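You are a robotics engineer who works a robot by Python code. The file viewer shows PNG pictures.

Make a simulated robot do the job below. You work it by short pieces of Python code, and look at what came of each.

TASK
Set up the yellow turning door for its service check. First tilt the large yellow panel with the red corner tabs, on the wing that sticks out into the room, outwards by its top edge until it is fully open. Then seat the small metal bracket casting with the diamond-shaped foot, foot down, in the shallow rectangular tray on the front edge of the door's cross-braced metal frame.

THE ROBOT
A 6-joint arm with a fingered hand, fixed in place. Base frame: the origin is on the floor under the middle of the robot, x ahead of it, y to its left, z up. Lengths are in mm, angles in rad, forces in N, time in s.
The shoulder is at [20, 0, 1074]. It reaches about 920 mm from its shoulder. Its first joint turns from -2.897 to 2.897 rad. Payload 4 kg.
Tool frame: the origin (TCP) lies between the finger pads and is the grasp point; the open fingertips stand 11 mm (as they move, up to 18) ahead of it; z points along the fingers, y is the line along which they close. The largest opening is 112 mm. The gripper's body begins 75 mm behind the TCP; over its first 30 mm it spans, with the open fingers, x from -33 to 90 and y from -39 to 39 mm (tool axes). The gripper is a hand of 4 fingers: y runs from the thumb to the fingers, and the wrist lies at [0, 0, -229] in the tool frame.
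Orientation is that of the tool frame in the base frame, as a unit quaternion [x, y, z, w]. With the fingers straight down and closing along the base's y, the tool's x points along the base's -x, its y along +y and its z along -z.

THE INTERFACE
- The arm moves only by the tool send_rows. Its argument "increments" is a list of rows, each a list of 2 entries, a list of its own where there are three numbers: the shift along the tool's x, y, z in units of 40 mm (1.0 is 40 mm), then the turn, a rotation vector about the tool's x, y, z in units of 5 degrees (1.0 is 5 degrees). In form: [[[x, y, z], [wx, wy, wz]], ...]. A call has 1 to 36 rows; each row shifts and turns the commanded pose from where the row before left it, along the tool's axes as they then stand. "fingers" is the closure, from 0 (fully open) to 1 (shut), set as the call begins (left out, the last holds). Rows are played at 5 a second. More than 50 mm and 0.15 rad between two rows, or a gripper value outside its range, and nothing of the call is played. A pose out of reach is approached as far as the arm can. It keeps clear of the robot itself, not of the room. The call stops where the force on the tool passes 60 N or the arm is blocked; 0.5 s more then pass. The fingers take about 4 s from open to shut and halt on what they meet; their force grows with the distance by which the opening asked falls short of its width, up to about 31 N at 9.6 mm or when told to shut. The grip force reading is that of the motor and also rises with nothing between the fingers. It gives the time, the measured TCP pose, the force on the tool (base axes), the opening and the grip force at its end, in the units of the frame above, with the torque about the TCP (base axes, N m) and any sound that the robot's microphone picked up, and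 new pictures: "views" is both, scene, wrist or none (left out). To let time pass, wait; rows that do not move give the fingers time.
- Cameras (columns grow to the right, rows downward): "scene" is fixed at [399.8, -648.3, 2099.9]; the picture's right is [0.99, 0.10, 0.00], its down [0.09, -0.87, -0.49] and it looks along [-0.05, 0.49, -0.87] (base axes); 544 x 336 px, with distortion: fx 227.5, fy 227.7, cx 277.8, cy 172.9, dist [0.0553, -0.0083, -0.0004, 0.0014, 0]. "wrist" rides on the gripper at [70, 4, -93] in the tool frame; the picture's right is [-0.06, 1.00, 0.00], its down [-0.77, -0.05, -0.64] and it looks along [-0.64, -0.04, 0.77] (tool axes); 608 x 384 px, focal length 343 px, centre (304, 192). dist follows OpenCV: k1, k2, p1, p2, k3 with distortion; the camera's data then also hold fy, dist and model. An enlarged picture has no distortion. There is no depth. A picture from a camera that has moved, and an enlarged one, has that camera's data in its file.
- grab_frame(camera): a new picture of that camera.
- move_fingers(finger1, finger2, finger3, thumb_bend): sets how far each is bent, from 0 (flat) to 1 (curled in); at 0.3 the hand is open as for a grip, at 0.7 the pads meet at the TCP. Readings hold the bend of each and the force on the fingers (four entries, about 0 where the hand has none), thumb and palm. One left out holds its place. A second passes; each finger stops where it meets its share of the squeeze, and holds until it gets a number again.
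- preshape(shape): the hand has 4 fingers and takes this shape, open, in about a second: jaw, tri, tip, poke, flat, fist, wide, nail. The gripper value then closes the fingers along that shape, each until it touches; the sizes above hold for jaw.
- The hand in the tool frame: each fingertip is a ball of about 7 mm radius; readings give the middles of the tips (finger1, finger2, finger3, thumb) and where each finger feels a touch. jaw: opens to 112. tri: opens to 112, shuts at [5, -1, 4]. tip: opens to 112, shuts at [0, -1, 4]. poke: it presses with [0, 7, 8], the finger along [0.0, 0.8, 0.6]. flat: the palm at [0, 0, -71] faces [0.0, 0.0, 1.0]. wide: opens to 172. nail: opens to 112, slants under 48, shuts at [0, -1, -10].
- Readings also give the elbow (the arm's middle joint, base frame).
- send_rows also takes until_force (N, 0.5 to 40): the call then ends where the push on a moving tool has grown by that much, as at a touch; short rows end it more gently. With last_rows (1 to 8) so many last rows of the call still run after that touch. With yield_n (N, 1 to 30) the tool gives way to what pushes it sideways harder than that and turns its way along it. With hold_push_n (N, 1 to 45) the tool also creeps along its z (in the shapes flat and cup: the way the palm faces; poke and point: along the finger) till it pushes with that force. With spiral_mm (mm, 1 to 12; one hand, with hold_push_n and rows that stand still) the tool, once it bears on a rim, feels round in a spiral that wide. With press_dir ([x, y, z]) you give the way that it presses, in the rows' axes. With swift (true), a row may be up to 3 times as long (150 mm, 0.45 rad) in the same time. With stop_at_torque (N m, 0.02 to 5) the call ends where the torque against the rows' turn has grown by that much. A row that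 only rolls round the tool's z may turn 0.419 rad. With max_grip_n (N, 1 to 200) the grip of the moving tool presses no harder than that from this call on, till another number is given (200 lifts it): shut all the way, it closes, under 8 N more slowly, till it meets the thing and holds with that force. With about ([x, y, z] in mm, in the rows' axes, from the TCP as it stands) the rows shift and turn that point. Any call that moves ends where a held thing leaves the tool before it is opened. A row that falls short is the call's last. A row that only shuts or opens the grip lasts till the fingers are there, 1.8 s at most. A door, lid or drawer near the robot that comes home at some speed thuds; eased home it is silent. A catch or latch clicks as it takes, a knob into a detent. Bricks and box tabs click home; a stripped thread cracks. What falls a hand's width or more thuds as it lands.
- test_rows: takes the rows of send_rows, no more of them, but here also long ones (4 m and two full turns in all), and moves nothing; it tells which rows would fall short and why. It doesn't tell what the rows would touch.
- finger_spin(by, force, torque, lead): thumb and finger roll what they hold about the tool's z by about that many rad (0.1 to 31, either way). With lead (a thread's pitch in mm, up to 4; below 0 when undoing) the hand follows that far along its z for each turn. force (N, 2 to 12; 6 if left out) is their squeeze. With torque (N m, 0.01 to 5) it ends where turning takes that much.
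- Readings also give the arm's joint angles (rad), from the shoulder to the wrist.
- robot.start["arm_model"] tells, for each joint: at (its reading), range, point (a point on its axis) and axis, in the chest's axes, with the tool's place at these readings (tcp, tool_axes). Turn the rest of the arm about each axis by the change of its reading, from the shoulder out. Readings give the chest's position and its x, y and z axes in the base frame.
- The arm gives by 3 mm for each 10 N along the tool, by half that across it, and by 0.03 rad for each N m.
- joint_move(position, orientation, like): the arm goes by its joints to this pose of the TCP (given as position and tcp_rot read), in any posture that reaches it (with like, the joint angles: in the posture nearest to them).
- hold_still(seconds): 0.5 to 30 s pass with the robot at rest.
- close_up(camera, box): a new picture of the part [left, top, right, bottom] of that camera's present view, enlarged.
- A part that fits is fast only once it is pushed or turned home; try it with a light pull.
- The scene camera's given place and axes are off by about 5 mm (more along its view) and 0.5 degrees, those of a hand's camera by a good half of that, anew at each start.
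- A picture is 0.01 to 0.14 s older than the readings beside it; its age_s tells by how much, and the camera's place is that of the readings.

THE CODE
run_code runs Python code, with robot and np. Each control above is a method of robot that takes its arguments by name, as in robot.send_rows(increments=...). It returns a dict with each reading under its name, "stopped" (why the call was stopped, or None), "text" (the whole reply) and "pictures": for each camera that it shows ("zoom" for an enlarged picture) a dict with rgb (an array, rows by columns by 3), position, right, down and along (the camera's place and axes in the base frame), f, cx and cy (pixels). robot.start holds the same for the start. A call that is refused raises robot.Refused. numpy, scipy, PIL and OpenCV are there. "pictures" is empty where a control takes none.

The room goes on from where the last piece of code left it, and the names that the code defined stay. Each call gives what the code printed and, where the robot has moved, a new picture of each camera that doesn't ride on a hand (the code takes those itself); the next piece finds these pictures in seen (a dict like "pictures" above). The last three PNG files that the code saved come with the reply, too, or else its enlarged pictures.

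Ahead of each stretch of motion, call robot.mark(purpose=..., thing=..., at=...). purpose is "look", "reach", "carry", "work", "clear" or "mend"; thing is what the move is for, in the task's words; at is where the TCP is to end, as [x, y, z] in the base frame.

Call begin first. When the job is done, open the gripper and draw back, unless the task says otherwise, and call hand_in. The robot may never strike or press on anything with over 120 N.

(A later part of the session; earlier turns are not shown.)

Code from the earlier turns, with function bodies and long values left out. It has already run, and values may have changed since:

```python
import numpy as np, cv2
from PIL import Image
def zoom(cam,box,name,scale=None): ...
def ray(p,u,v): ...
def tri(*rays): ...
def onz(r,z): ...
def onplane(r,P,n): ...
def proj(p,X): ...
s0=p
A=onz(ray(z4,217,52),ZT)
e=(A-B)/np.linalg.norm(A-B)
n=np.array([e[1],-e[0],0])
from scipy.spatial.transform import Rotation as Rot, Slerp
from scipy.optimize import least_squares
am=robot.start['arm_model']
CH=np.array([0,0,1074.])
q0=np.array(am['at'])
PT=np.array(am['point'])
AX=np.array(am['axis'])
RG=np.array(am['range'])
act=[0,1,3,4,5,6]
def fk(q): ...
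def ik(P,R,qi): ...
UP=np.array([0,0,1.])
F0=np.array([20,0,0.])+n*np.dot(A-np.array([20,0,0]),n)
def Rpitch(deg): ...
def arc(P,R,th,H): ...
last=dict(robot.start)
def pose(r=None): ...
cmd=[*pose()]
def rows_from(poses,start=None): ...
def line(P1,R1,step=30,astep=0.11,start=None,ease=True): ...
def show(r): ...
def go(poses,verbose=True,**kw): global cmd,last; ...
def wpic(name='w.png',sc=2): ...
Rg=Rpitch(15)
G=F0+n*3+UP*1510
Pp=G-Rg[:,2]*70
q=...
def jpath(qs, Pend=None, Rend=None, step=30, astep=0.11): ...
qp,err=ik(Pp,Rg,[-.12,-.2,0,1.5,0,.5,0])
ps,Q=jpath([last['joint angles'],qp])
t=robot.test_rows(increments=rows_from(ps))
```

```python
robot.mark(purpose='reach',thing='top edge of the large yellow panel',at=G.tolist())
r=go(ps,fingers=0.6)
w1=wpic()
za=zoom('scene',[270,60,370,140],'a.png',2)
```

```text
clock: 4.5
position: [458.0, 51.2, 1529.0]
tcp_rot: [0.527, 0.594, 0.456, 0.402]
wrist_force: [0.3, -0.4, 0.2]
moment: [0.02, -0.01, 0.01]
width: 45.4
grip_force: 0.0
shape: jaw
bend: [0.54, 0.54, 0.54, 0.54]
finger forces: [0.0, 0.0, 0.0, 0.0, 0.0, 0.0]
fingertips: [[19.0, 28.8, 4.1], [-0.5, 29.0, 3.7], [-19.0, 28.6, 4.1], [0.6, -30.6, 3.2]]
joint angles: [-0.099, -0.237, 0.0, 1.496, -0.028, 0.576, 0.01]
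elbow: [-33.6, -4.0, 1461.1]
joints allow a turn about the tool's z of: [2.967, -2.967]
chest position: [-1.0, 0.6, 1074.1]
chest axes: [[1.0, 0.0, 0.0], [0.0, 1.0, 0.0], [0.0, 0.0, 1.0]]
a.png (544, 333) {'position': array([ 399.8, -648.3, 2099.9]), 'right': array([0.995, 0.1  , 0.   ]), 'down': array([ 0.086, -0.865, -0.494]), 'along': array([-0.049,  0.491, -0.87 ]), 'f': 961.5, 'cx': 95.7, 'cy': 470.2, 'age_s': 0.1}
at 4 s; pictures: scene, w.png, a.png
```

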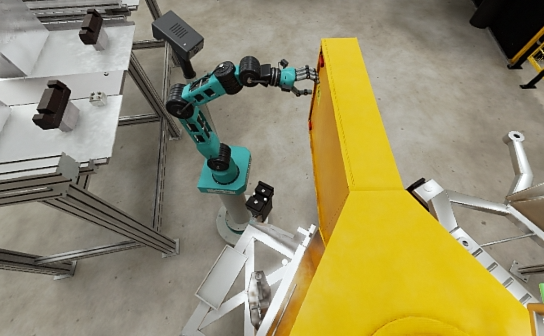

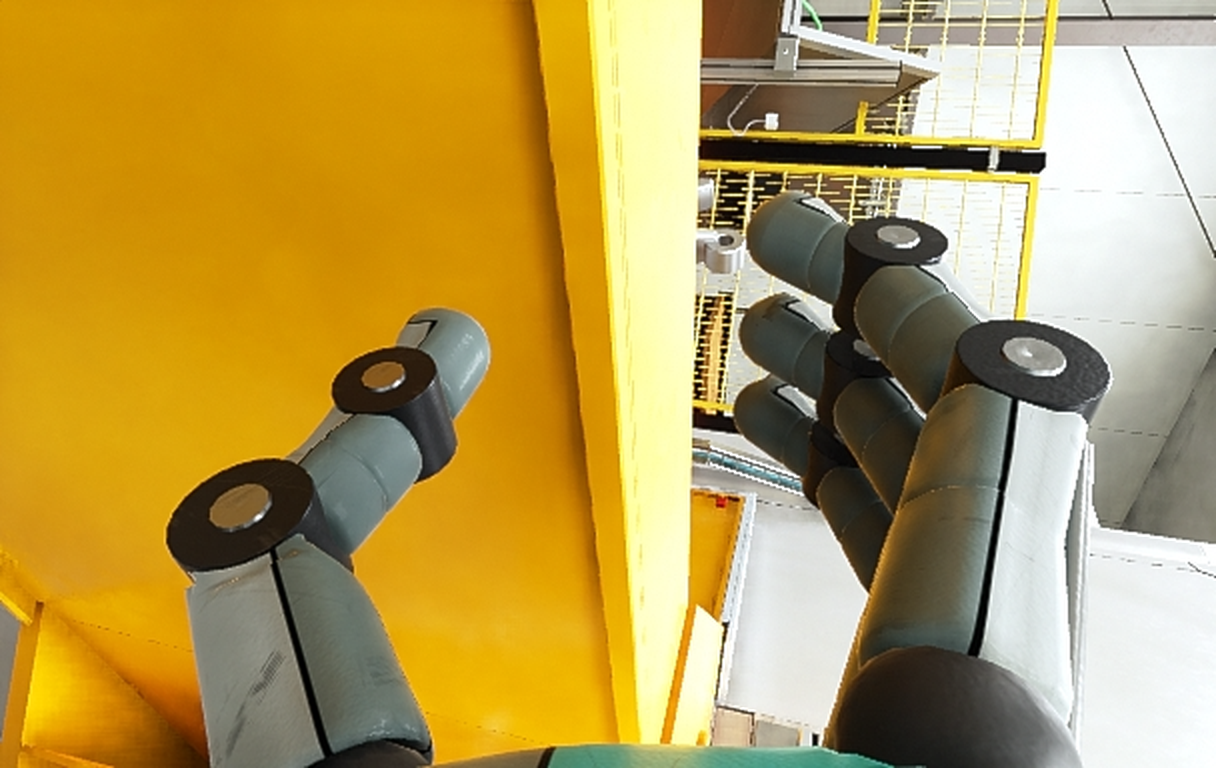

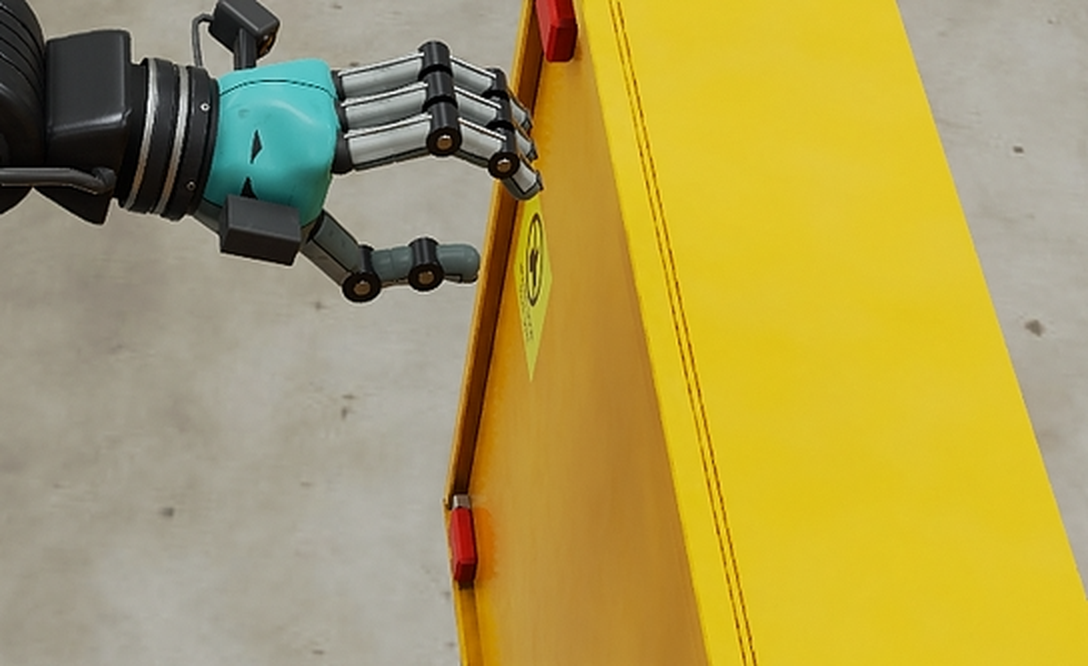

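```python
for nm,uv in [('top',(586,0)),('top',(611,384)),('top',(636,730)),('bot',(532,0)),('bot',(576,384)),('bot',(617,730))]:
    print(nm,onplane(ray(w1,uv[0]/2,uv[1]/2),A,n))
for uv in [(701,10),(690,560)]:
    print('back',onplane(ray(w1,uv[0]/2,uv[1]/2),A+n*151,n))
P,R=pose()
for f in last['fingertips']:
    X=P+R@np.array(f);print(X,proj(za,X)*2,proj(w1,X)*2)
zb=zoom('wrist',[240,20,360,100],'b.png',2)
```

```text
top [ 517.866   98.362 1509.491]
top [ 530.22    -4.361 1508.248]
top [ 558.425 -238.887 1506.764]
bot [ 517.847   98.52  1497.622]
bot [ 530.43    -6.111 1496.938]
bot [ 559.111 -244.589 1496.147]
back [ 671.758   83.363 1509.513]
back [ 715.087 -276.923 1509.505]
[ 467.093   71.372 1555.789] [514.96  127.544] [788.046 226.608]
[ 469.129   51.975 1556.027] [519.1   157.514] [777.527 332.349]
[ 471.655   33.647 1555.481] [524.271 188.141] [765.48  411.433]
[ 453.055   51.293 1498.627] [464.252 264.461] [429.006 346.259]
b.png (608, 384) {'position': array([ 363.2,  109.3, 1557.4]), 'right': array([ 0.267, -0.033,  0.963]), 'down': array([-0.534, -0.837,  0.12 ]), 'along': array([ 0.802, -0.546, -0.241]), 'f': 1647.3, 'cx': 323.2, 'cy': 825.6, 'age_s': 0.086}
at 4 s; pictures: b.png
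```

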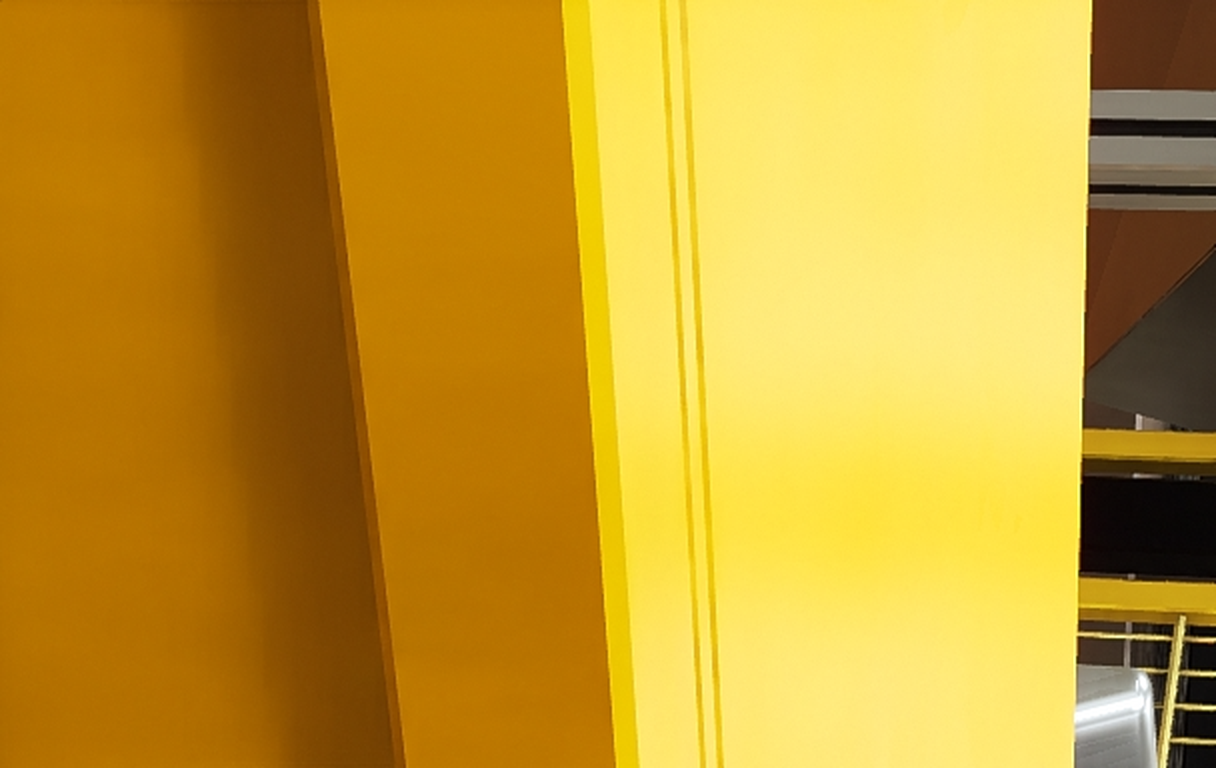

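```python
G=F0+n*7+UP*1505
r=go(line(G-n*22,Rg,step=15),fingers=0.75)
w2=wpic()
za=zoom('scene',[295,65,345,105],'a.png',2)
```

```text
clock: 6.2
position: [507.7, 57.0, 1505.3]
tcp_rot: [0.526, 0.595, 0.455, 0.402]
wrist_force: [-0.2, 0.0, 0.2]
moment: [-0.03, 0.0, 0.02]
width: 27.9
grip_force: 0.0
shape: jaw
bend: [0.6, 0.6, 0.6, 0.6]
finger forces: [0.1, 0.1, 0.1, 0.1, 0.0, 0.0]
fingertips: [[19.2, 20.3, 3.8], [-0.3, 20.0, 4.1], [-19.5, 20.3, 3.6], [-0.2, -20.6, 2.7]]
joint angles: [-0.112, -0.136, 0.0, 1.491, -0.012, 0.482, 0.003]
elbow: [6.6, -0.7, 1462.2]
joints allow a turn about the tool's z of: [2.967, -2.967]
chest position: [-1.0, 0.6, 1074.1]
chest axes: [[1.0, 0.0, 0.0], [0.0, 1.0, 0.0], [0.0, 0.0, 1.0]]
a.png (544, 333) {'position': array([ 399.8, -648.3, 2099.9]), 'right': array([0.995, 0.1  , 0.   ]), 'down': array([ 0.086, -0.865, -0.494]), 'along': array([-0.049,  0.491, -0.87 ]), 'f': 1925.0, 'cx': -80.7, 'cy': 900.4, 'age_s': 0.094}
at 6 s; pictures: scene, w.png, a.png
```

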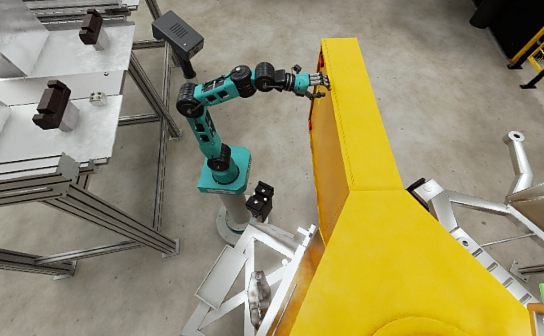

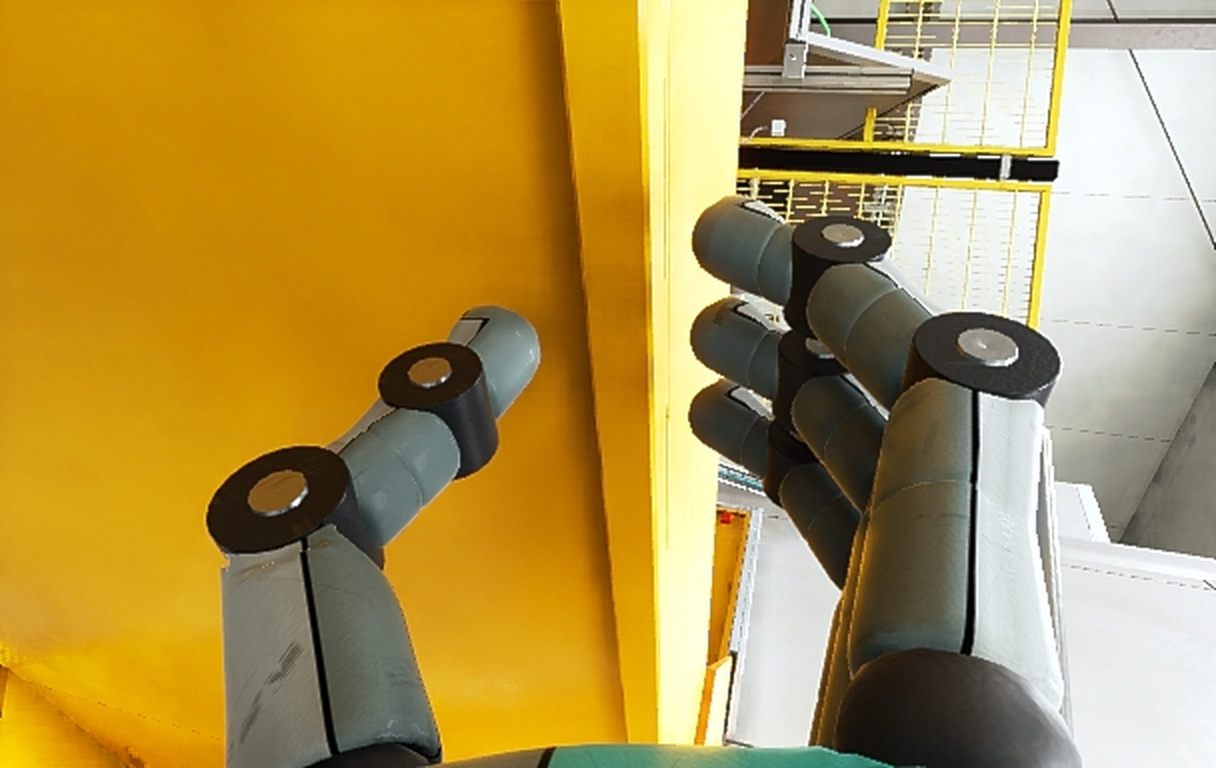

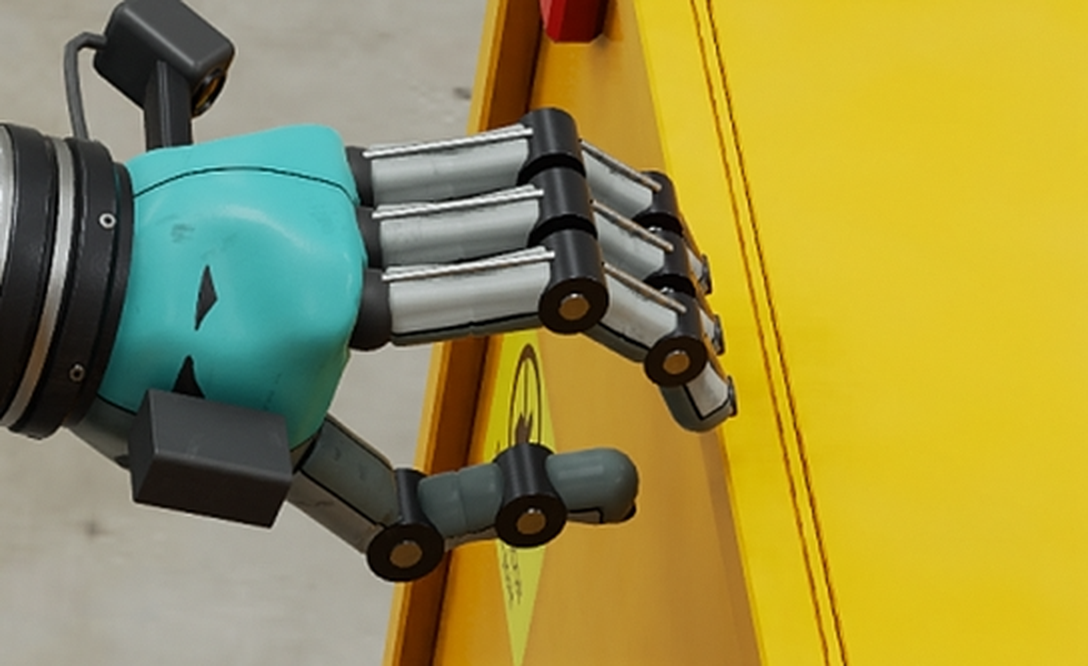

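```python
for nm,uv in [('top',(640,0)),('top',(650,384)),('bot',(557,0)),('bot',(593,384))]:
    print(nm,onplane(ray(w2,uv[0]/2,uv[1]/2),A,n))
P0=cmd[0].copy()
ds=[4,8,12,15,17,19,21,22.5,24,25.5,27,28.5,30]
r=go([(P0+n*d,Rg) for d in ds],until_force=2.5)
print(np.dot(pose()[0]-F0,n))
w3=wpic()
za=zoom('scene',[305,70,345,102],'a.png',2)
```

```text
top [ 516.705  108.015 1508.066]
top [ 524.959   39.378 1507.775]
bot [ 516.688  108.157 1495.956]
bot [ 525.192   37.448 1495.566]
clock: 9.4
position: [533.7, 59.9, 1506.4]
tcp_rot: [0.526, 0.595, 0.455, 0.402]
wrist_force: [0.5, -0.2, 0.2]
moment: [-0.01, 0.0, -0.01]
width: 28.9
grip_force: 0.1
shape: jaw
bend: [0.6, 0.6, 0.6, 0.6]
finger forces: [0.1, 0.0, 0.1, 0.0, 0.3, 0.0]
fingertips: [[19.2, 20.3, 3.8], [-0.3, 20.0, 4.1], [-19.5, 20.3, 3.6], [0.2, -21.8, 3.1]]
joint angles: [-0.11, -0.07, 0.0, 1.422, -0.014, 0.482, 0.003]
elbow: [31.6, 1.0, 1464.1]
joints allow a turn about the tool's z of: [2.967, -2.967]
chest position: [-1.0, 0.6, 1074.1]
chest axes: [[1.0, 0.0, 0.0], [0.0, 1.0, 0.0], [0.0, 0.0, 1.0]]
stopped in row 13: the force on the tool changed by as much as was asked; the commanded pose now lies on the row's line, as far along as the tool got
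11.128437541008786
a.png (544, 333) {'position': array([ 399.8, -648.3, 2099.9]), 'right': array([0.995, 0.1  , 0.   ]), 'down': array([ 0.086, -0.865, -0.494]), 'along': array([-0.049,  0.491, -0.87 ]), 'f': 2405.1, 'cx': -220.9, 'cy': 1073.6, 'age_s': 0.087}
at 9 s; pictures: scene, w.png, a.png
```

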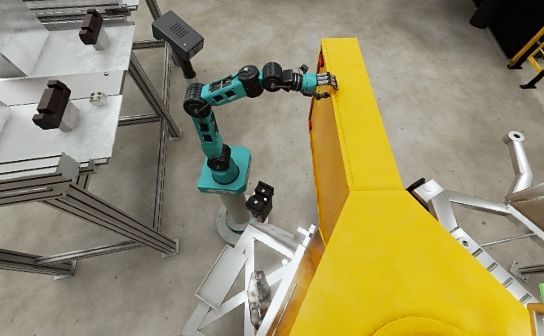

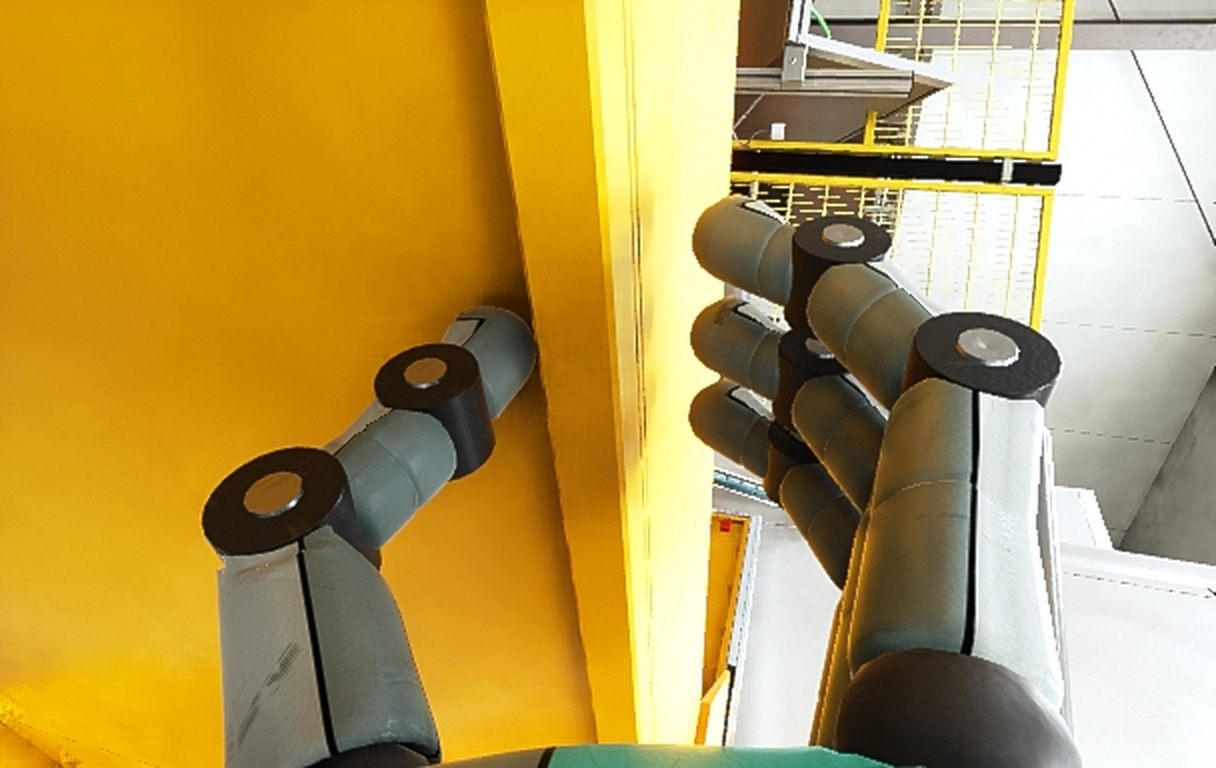

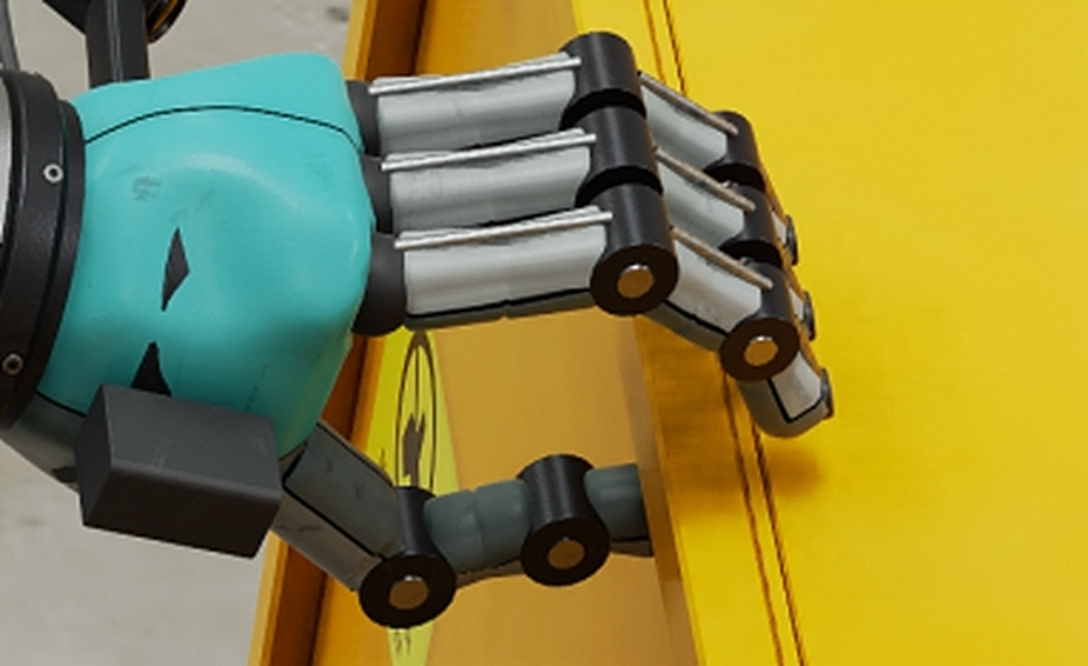

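```python
P0,R0=cmd
P1=P0-n*2.2-UP*2.6
r=go([(P1,R0)]*5,fingers=1.0)
print(np.dot(pose()[0]-F0,n))
w3=wpic()
za=zoom('scene',[305,70,345,102],'a.png',2)
```

```text
clock: 10.8
position: [530.9, 60.3, 1502.4]
tcp_rot: [0.526, 0.595, 0.455, 0.403]
wrist_force: [-0.5, -0.2, -0.3]
mean force: [-0.17, -0.14, 0.68]
moment: [0.03, -0.03, 0.0]
width: 13.0
grip_force: 31.3
shape: jaw
bend: [0.67, 0.67, 0.67, 0.66]
finger forces: [7.3, 7.4, 7.4, 0.0, 26.1, 0.1]
fingertips: [[19.4, 12.1, 4.0], [-0.8, 11.6, 3.7], [-18.2, 11.6, 3.8], [0.3, -12.8, 2.4]]
touch: [[18.9, 8.2, 5.4], [0.3, 8.3, 5.3], [-18.4, 8.5, 5.4], [0.0, -8.4, 3.1]]
joint angles: [-0.11, -0.079, 0.0, 1.443, -0.012, 0.471, 0.003]
elbow: [27.3, 1.6, 1463.8]
joints allow a turn about the tool's z of: [2.967, -2.967]
chest position: [-1.0, 0.6, 1074.1]
chest axes: [[1.0, 0.0, 0.0], [0.0, 1.0, 0.0], [0.0, 0.0, 1.0]]
8.396231214580192
a.png (544, 333) {'position': array([ 399.8, -648.3, 2099.9]), 'right': array([0.995, 0.1  , 0.   ]), 'down': array([ 0.086, -0.865, -0.494]), 'along': array([-0.049,  0.491, -0.87 ]), 'f': 2405.1, 'cx': -220.9, 'cy': 1073.6, 'age_s': 0.072}
at 11 s; pictures: scene, w.png, a.png
```

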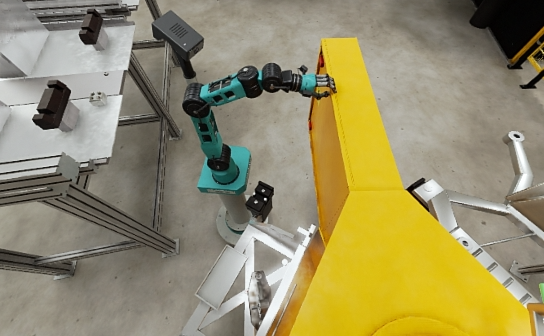

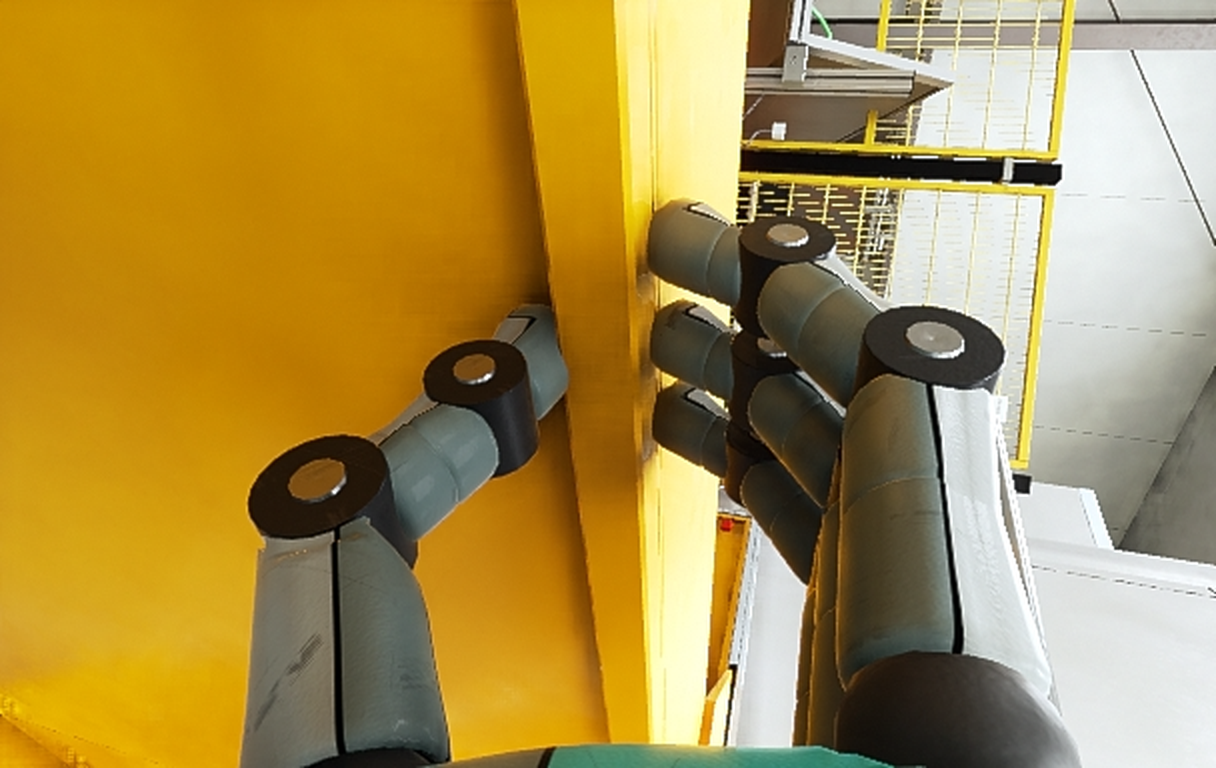

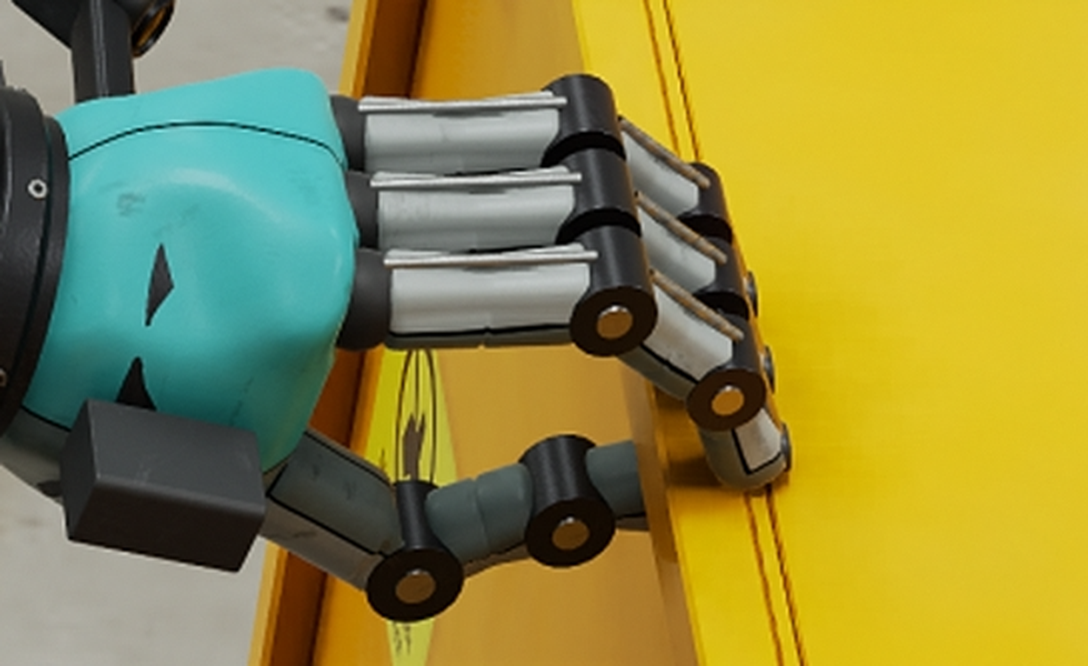

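```python
cmd=[*pose()]
Pg,Rg0=pose()
H=F0+n*12+UP*1005
robot.mark(purpose='work',thing='large yellow panel with the red corner tabs',at=arc(Pg,Rg0,25,H)[0].tolist())
def rep():
    P,R=pose();v=P-H;v0=Pg-H
    th=np.degrees(np.arctan2(-v@n,v[2])-np.arctan2(-v0@n,v0[2]))
    f=np.array(last.get('mean force',last['wrist_force']))
    rad=v/np.linalg.norm(v);tan=np.cross(-e,rad)
    print('th',th,'rad',np.linalg.norm(v)-np.linalg.norm(v0),'f_tan',f@tan,'f_rad',f@rad,'f_e',f@e)
r=go([arc(Pg,Rg0,t,H) for t in [0.2,0.5,0.9,1.3,1.8,2.3,2.8,3.3,3.8,4.3,4.8]],until_force=25)
rep()
w3=wpic()
za=zoom('scene',[280,25,380,145],'a.png',2)
```

```text
clock: 13.4
position: [488.2, 56.4, 1499.7]
tcp_rot: [0.51, 0.574, 0.479, 0.426]
wrist_force: [-6.3, -0.9, -0.9]
moment: [0.04, -0.16, -0.01]
width: 12.0
grip_force: 31.0
shape: jaw
bend: [0.67, 0.67, 0.67, 0.66]
finger forces: [9.5, 9.5, 9.3, 0.0, 38.4, 0.0]
fingertips: [[19.0, 10.9, 3.9], [0.4, 10.9, 3.8], [-19.9, 11.0, 3.7], [0.3, -12.8, 2.4]]
touch: [[18.8, 7.1, 5.9], [-0.1, 7.2, 4.9], [-19.1, 7.2, 5.1], [1.0, -9.7, 3.6]]
joint angles: [-0.117, -0.215, 0.0, 1.646, -0.002, 0.321, -0.002]
elbow: [-26.3, -5.4, 1462.6]
joints allow a turn about the tool's z of: [2.967, -2.967]
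chest position: [-1.2, 0.6, 1074.1]
chest axes: [[1.0, 0.0, 0.0002], [0.0, 1.0, 0.0], [-0.0002, 0.0, 1.0]]
th 4.950566500066064 rad -0.5371037234025948 f_tan 6.4186735087757505 f_rad -0.3011226939007312 f_e -0.14131444764864573
a.png (544, 333) {'position': array([ 399.8, -648.3, 2099.9]), 'right': array([0.995, 0.1  , 0.   ]), 'down': array([ 0.086, -0.865, -0.494]), 'along': array([-0.049,  0.491, -0.87 ]), 'f': 646.6, 'cx': 125.7, 'cy': 410.9, 'age_s': 0.08}
at 13 s; pictures: scene, w.png, a.png
```

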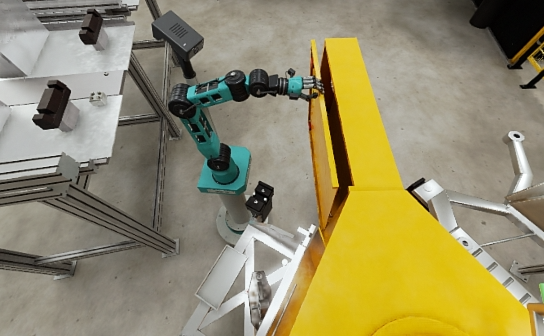

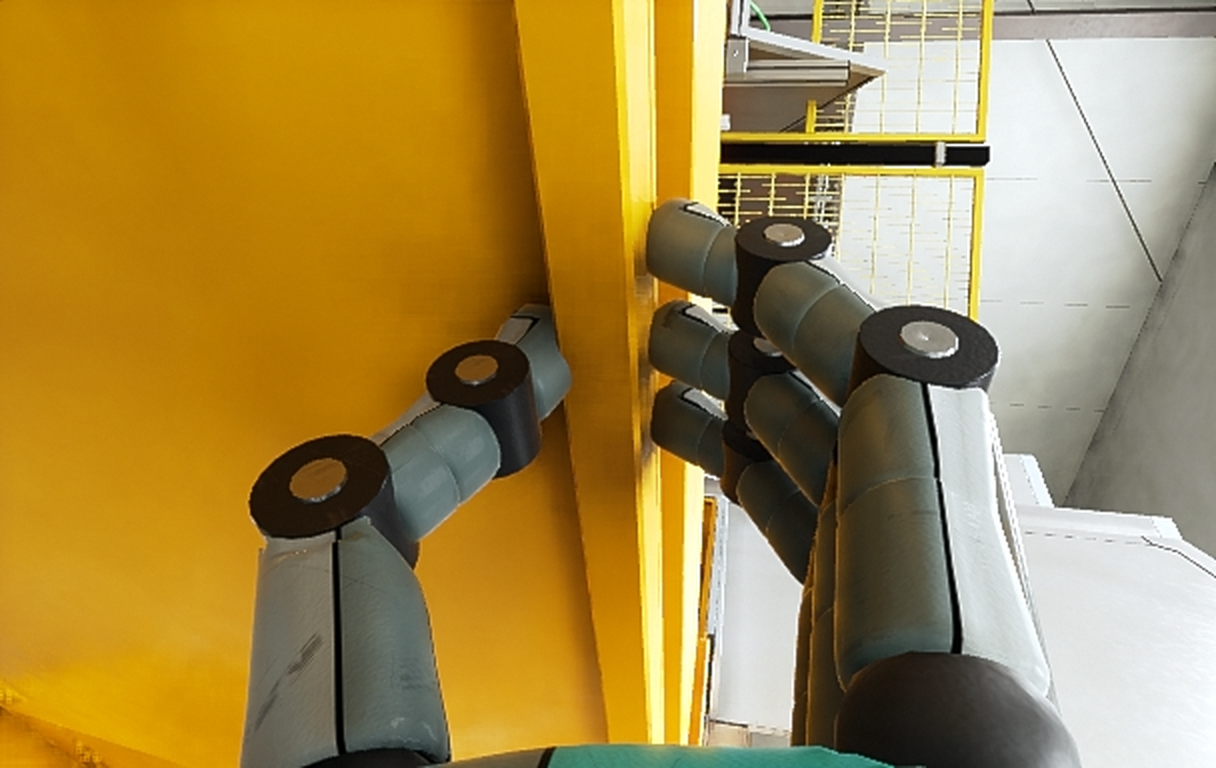

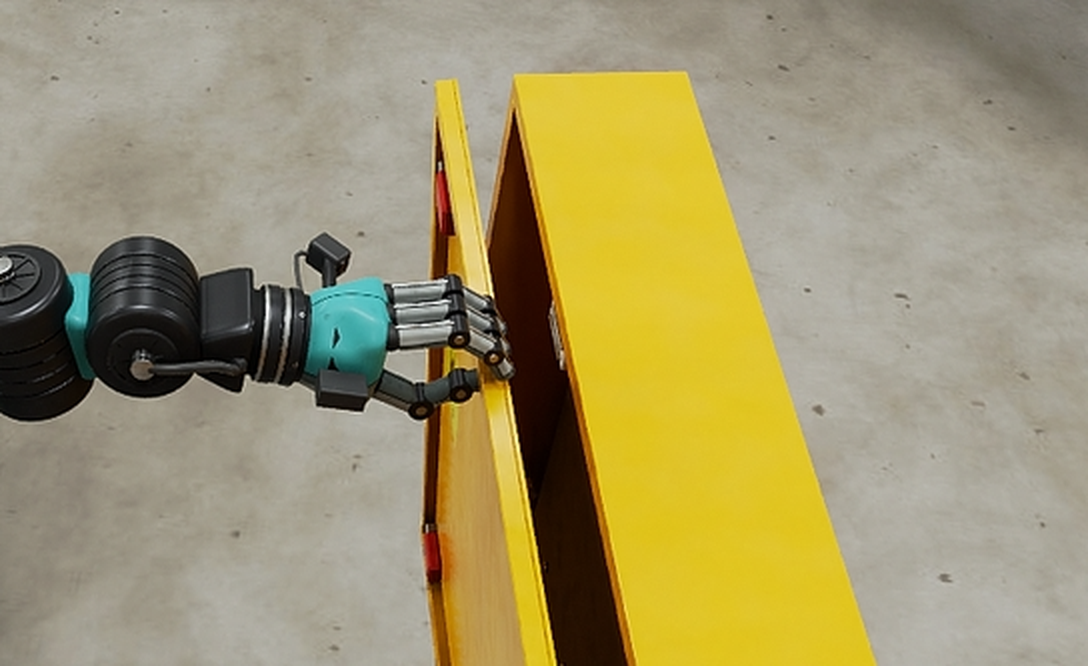

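```python
r=go([arc(Pg,Rg0,t,H) for t in np.arange(5.35,13.1,0.55)],until_force=14)
rep()
w3=wpic()
za=zoom('scene',[270,25,380,230],'a.png',2)
```

```text
clock: 16.9
position: [416.3, 46.3, 1485.3]
tcp_rot: [0.478, 0.539, 0.517, 0.461]
wrist_force: [-13.3, -2.2, -3.0]
moment: [0.04, -0.08, 0.0]
width: 12.8
grip_force: 30.6
shape: jaw
bend: [0.68, 0.68, 0.68, 0.65]
finger forces: [8.8, 8.7, 8.7, 0.0, 44.8, 0.0]
fingertips: [[19.1, 10.2, 3.3], [0.0, 10.0, 4.3], [-18.6, 9.3, 4.2], [0.1, -13.3, 2.5]]
touch: [[19.5, 5.8, 4.9], [0.2, 5.5, 4.7], [-19.1, 6.4, 5.7], [0.3, -10.8, 3.2]]
joint angles: [-0.117, -0.431, 0.0, 1.953, -0.002, 0.089, -0.002]
elbow: [-107.1, -17.3, 1445.6]
joints allow a turn about the tool's z of: [2.967, -2.967]
chest position: [-1.4, 0.6, 1074.1]
chest axes: [[1.0, 0.0, 0.0004], [0.0, 1.0, 0.0001], [-0.0004, -0.0001, 1.0]]
th 13.506615112615375 rad -2.576862320990358 f_tan 13.793669724627366 f_rad 0.32998829135201024 f_e -0.596184217213812
a.png (544, 333) {'position': array([ 399.8, -648.3, 2099.9]), 'right': array([0.995, 0.1  , 0.   ]), 'down': array([ 0.086, -0.865, -0.494]), 'along': array([-0.049,  0.491, -0.87 ]), 'f': 375.8, 'cx': 195.1, 'cy': 238.8, 'age_s': 0.085}
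at 17 s; pictures: scene, w.png, a.png
```

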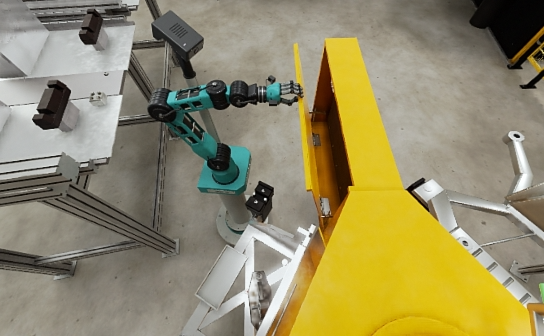

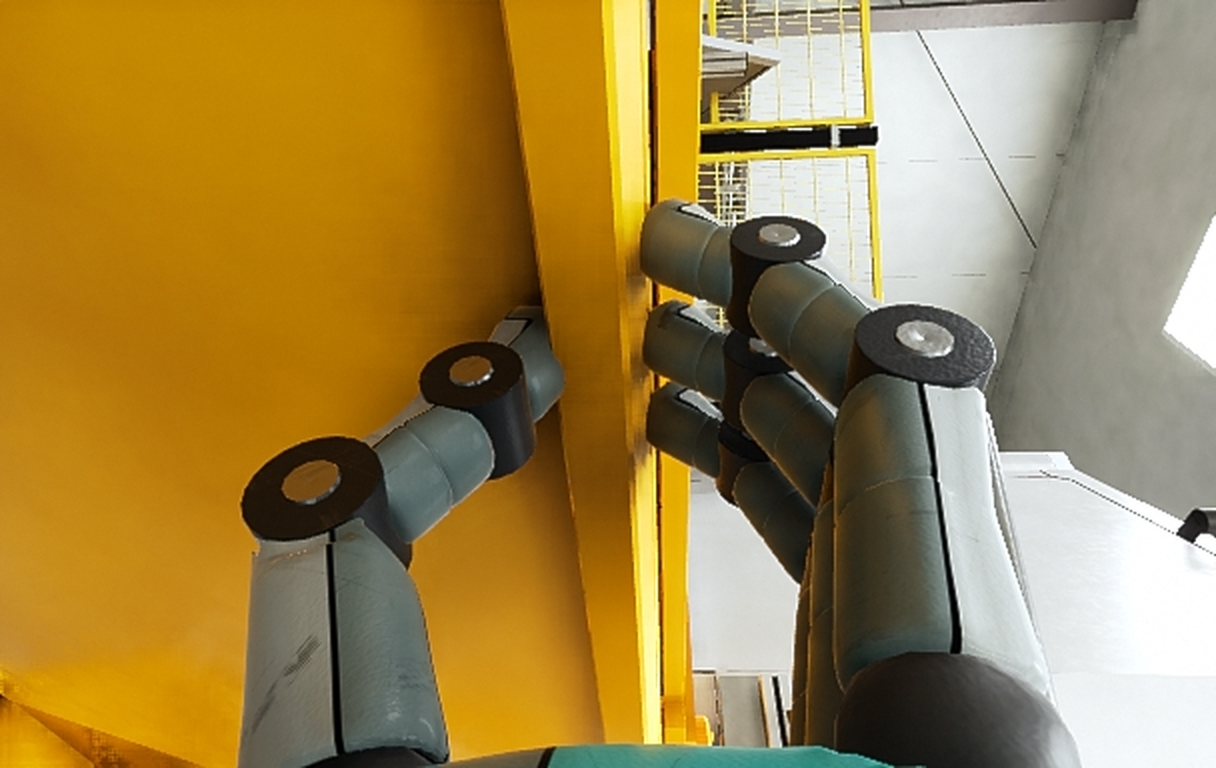

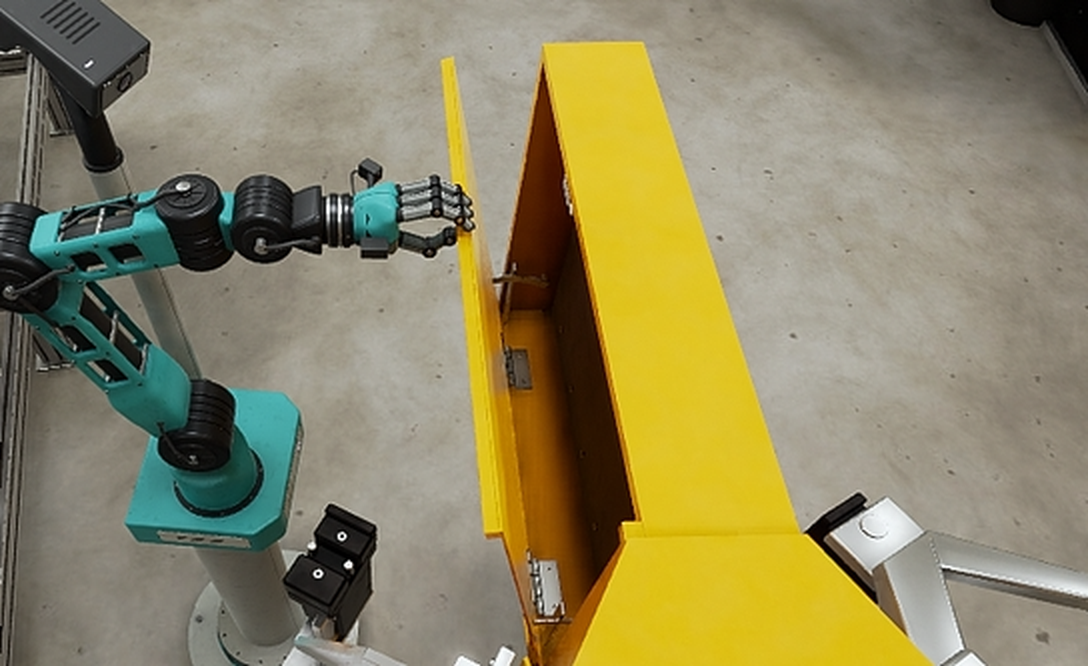

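```python
zs=zoom('scene',[302,100,336,130],'a.png',2)
zh=zoom('scene',[310,192,344,224],'b.png',2)
```

```text
a.png (544, 333) {'position': array([ 399.8, -648.3, 2099.9]), 'right': array([0.995, 0.1  , 0.   ]), 'down': array([ 0.086, -0.865, -0.494]), 'along': array([-0.049,  0.491, -0.87 ]), 'f': 2542.3, 'cx': -185.2, 'cy': 808.4, 'age_s': 0.085}
b.png (544, 333) {'position': array([ 399.8, -648.3, 2099.9]), 'right': array([0.995, 0.1  , 0.   ]), 'down': array([ 0.086, -0.865, -0.494]), 'along': array([-0.049,  0.491, -0.87 ]), 'f': 2380.6, 'cx': -240.0, 'cy': -199.1, 'age_s': 0.085}
at 17 s; pictures: a.png, b.png
```

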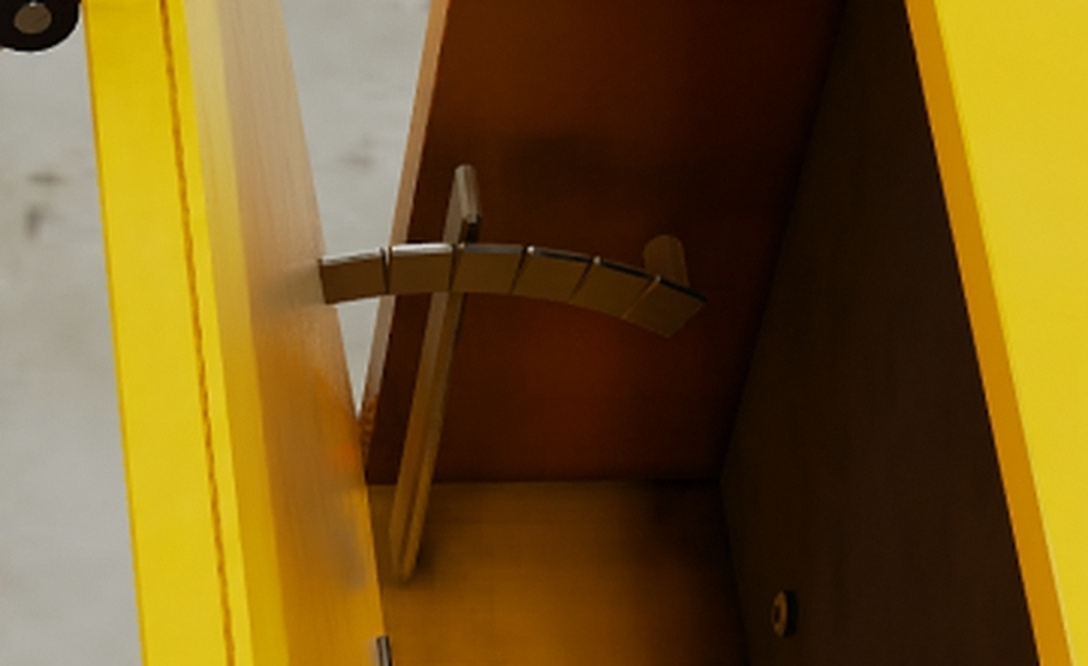

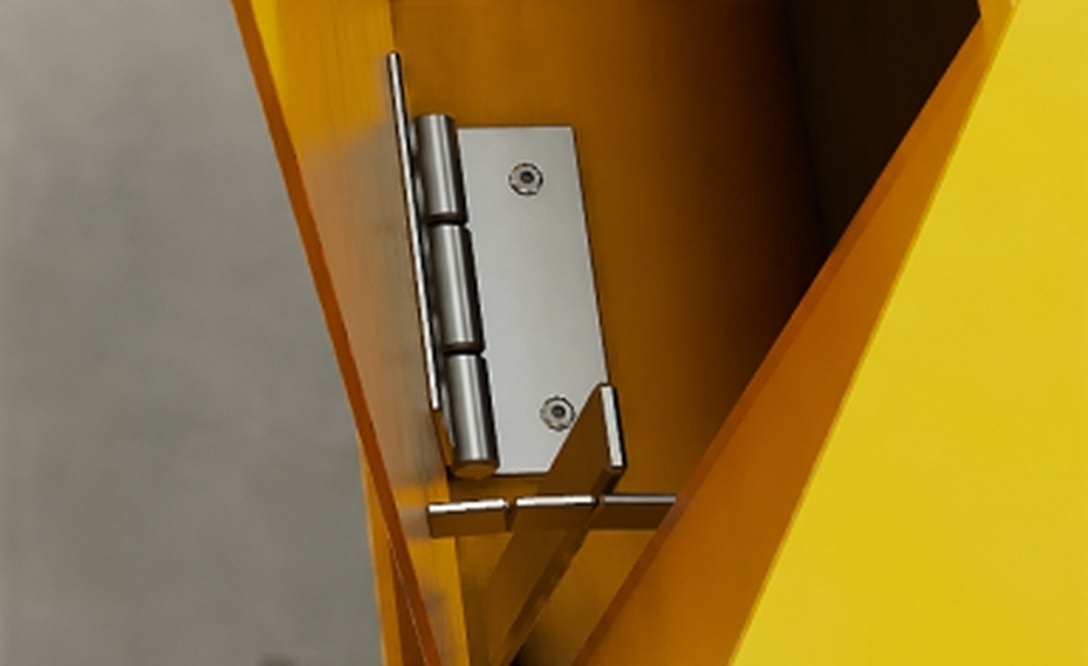

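```python
def loc(X): return np.array([np.dot(X-F0,n),np.dot(X-F0,e),X[2]])
print('hinge',[loc(onz(ray(zh,476/2,468/2),z)) for z in (1000,1010,1020)])
print('bar foot',[loc(onz(ray(zs,403/2,582/2),z)) for z in (1000,1010)])
for ee in (250,265):
    pts=np.array([loc(onplane(ray(zs,u/2,v/2),F0+e*ee,e)) for u,v in [(320,263),(388,250),(457,247),(528,251),(596,263),(657,281),(706,301)]])[:,[0,2]]
    print(pts.round(1))
    for hz in (1005,1015):
        print(np.degrees(np.arctan2(pts[:,0]-25,pts[:,1]-hz)).round(1),np.hypot(pts[:,0]-25,pts[:,1]-hz).round(1))
    for nm,uv,de in [('pin left',(643,255),22),('bar right',(478,222),4),('bar r2',(465,295),4)]:
        x=loc(onplane(ray(zs,uv[0]/2,uv[1]/2),F0+e*(ee+de),e));print(nm,x,np.degrees(np.arctan2(x[0]-25,x[2]-1010)))
H2=F0+n*25+UP*1008
for rel in (15,20,25,30,35):
    q=np.array(last['joint angles'])
    for th in (25,30,33,35,38,40):
        P,R=arc(Pg,Rpitch(rel),th,H2);q,err=ik(P,R,q)
        print(rel,th,q[[1,3,5]].round(2),round(err,1),fk(q)[2][3].round())
# table behind
print(onz(ray(s0,176,137),0),[onz(ray(s0,121,96),z) for z in (900,1000,1100,1200)])
```

```text
hinge [array([  31.534, -308.753, 1000.   ]), array([  29.371, -312.21 , 1010.   ]), array([  27.208, -315.668, 1020.   ])]
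bar foot [array([  30.423,  266.057, 1000.   ]), array([  28.27 ,  257.374, 1010.   ])]
[[ -11.  1140.9]
 [   5.8 1145.1]
 [  23.4 1145.8]
 [  41.8 1144. ]
 [  59.9 1139.4]
 [  76.7 1132.7]
 [  90.7 1125.3]]
[-14.8  -7.8  -0.7   6.9  14.6  22.1  28.7] [140.6 141.4 140.8 140.  138.9 137.8 137.1]
[-16.   -8.4  -0.7   7.4  15.7  23.7  30.8] [130.9 131.5 130.8 130.1 129.2 128.6 128.4]
pin left [  78.017  272.    1119.567] 25.82138378983254
bar right [  28.46   254.    1150.379] 1.4118225653724374
bar r2 [  28.84   254.    1124.575] 1.9196443038771374
[[  -7.9 1125.6]
 [   9.2 1129.8]
 [  27.  1130.6]
 [  45.7 1128.7]
 [  64.2 1124.1]
 [  81.3 1117.3]
 [  95.5 1109.7]]
[-15.3  -7.2   0.9   9.5  18.2  26.6  33.9] [125.  125.8 125.6 125.5 125.4 125.6 126.2]
[-16.6  -7.8   1.   10.3  19.7  28.8  36.7] [115.3 115.9 115.6 115.6 115.9 116.7 118. ]
pin left [  82.456  287.    1104.266] 31.362908776148085
bar right [  32.195  269.    1135.275] 3.287169974803436
bar r2 [  32.582  269.    1109.061] 4.376588677715752
15 25 [-0.7   2.35 -0.25] 0.0 [-194.   58. 1395.]
15 30 [-0.81  2.5  -0.39] 0.0 [-232.  -40. 1369.]
15 33 [-0.87  2.57 -0.42] 7.8 [-251.  -39. 1352.]
15 35 [-0.92  2.57 -0.38] 23.0 [-264.  -39. 1339.]
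15 38 [-1.    2.57 -0.31] 45.6 [-283.  -41. 1316.]
15 40 [-1.05  2.57 -0.26] 60.5 [-296.  -43. 1299.]
20 25 [-0.7   2.28 -0.1 ] 0.0 [-169.  116. 1395.]
20 30 [-0.82  2.44 -0.22] 0.0 [-236.  -40. 1366.]
20 33 [-0.89  2.54 -0.3 ] 0.0 [-256.  -39. 1347.]
20 35 [-0.94  2.57 -0.3 ] 7.7 [-268.  -40. 1334.]
20 38 [-1.01  2.57 -0.24] 30.1 [-287.  -41. 1312.]
20 40 [-1.06  2.57 -0.19] 44.8 [-299.  -43. 1295.]
25 25 [-0.69  2.21  0.03] 0.0 [-110.  177. 1397.]
25 30 [-0.82  2.38 -0.07] 0.0 [-236.  -40. 1366.]
25 33 [-0.9   2.47 -0.14] 0.0 [-257.  -39. 1346.]
25 35 [-0.95  2.53 -0.19] 0.0 [-271.  -40. 1331.]
25 38 [-1.02  2.57 -0.17] 14.4 [-289.  -41. 1309.]
25 40 [-1.07  2.57 -0.13] 29.1 [-300.  -43. 1293.]
30 25 [-0.68  2.13  0.16] 0.0 [-128.  156. 1400.]
30 30 [-0.81  2.31  0.08] 0.0 [-234.  -39. 1368.]
30 33 [-0.89  2.4   0.01] 0.0 [-257.  -39. 1347.]
30 35 [-0.95  2.47 -0.04] 0.0 [-271.  -40. 1332.]
30 38 [-1.03  2.56 -0.1 ] 0.0 [-290.  -42. 1307.]
30 40 [-1.08  2.57 -0.07] 13.2 [-301.  -43. 1291.]
35 25 [-0.66  2.06  0.31] 0.0 [-160.  105. 1404.]
35 30 [-0.8   2.24  0.22] 0.0 [-230.  -38. 1372.]
35 33 [-0.88  2.34  0.15] 0.0 [-253.  -39. 1350.]
35 35 [-0.94  2.4   0.11] 0.0 [-268.  -39. 1334.]
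35 38 [-1.02  2.49  0.04] 0.0 [-289.  -41. 1309.]
35 40 [-1.08  2.55  0.  ] 0.0 [-301.  -42. 1291.]
[-934.129  894.665    0.   ] [array([-866.401,  554.8  ,  900.   ]), array([-760.876,  454.534, 1000.   ]), array([-655.35 ,  354.267, 1100.   ]), array([-549.825,  254.   , 1200.   ])]
at 17 s; pictures: none, as the robot has not moved
```

```python
H=F0+n*28+UP*1012
Pc,Rc=cmd[0].copy(),cmd[1].copy();thc=13.05
ex=Rc[:,0];print(ex,e)
TH=np.array([0,-13,2.5])
def pan(th,rel):
    Rr=Rot.from_rotvec(-ex*np.radians(th-thc)).as_matrix()
    T=H+Rr@(Pc+Rc@TH-H)
    R=Rot.from_rotvec(ex*np.radians(rel-15)).as_matrix()@Rr@Rc
    return T-R@TH,R
relf=lambda th:np.interp(th,[13,30,35,41],[15,23,28,37])
t=robot.test_rows(increments=rows_from([pan(t,relf(t)) for t in np.arange(14,41.1,1)]));print(t['text'])
robot.mark(purpose='work',thing='large yellow panel with the red corner tabs',at=pan(37,relf(37))[0].tolist())
r=go([pan(t,relf(t)) for t in np.arange(13.6,22.1,0.55)],until_force=18)
rep()
w3=wpic()
zs=zoom('scene',[296,100,330,130],'a.png',2)
```

```text
[-0.122  0.993 -0.001] [-0.119  0.993  0.   ]
every row is in reach
fingertips at the last pose, as now bent (base frame): [[219.0, 43.0, 1384.0], [221.0, 24.0, 1384.0], [224.0, 5.0, 1384.0], [221.0, 24.0, 1360.0]]
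clock: 20.5
position: [341.9, 41.1, 1455.9]
tcp_rot: [0.461, 0.521, 0.54, 0.475]
wrist_force: [-20.1, 9.7, -12.1]
moment: [0.09, 0.07, -0.01]
width: 16.0
grip_force: 31.1
shape: jaw
bend: [0.71, 0.71, 0.71, 0.63]
finger forces: [8.0, 8.6, 9.4, 0.0, 47.8, 0.1]
fingertips: [[18.7, 7.0, 1.8], [0.3, 7.1, 1.8], [-18.8, 6.4, 1.8], [0.2, -17.1, 2.1]]
touch: [[18.8, 2.9, 3.1], [0.1, 3.9, 2.6], [-19.1, 4.4, 2.9], [-1.5, -14.9, 1.9]]
joint angles: [-0.14, -0.644, 0.0, 2.201, 0.016, -0.019, 0.005]
elbow: [-183.0, -26.5, 1406.5]
joints allow a turn about the tool's z of: [2.967, -2.967]
chest position: [-2.0, -0.4, 1073.1]
chest axes: [[1.0, 0.0, 0.0006], [0.0, 1.0, -0.0004], [-0.0006, 0.0004, 1.0]]
th 22.980594201257258 rad 0.08539463637606559 f_tan 22.164159749217482 f_rad -2.8595145870594894 f_e 12.030628696909533
a.png (544, 333) {'position': array([ 399.8, -648.3, 2099.9]), 'right': array([0.995, 0.1  , 0.   ]), 'down': array([ 0.086, -0.865, -0.494]), 'along': array([-0.049,  0.491, -0.87 ]), 'f': 2549.3, 'cx': -119.9, 'cy': 810.6, 'age_s': 0.071}
at 21 s; pictures: scene, w.png, a.png
```

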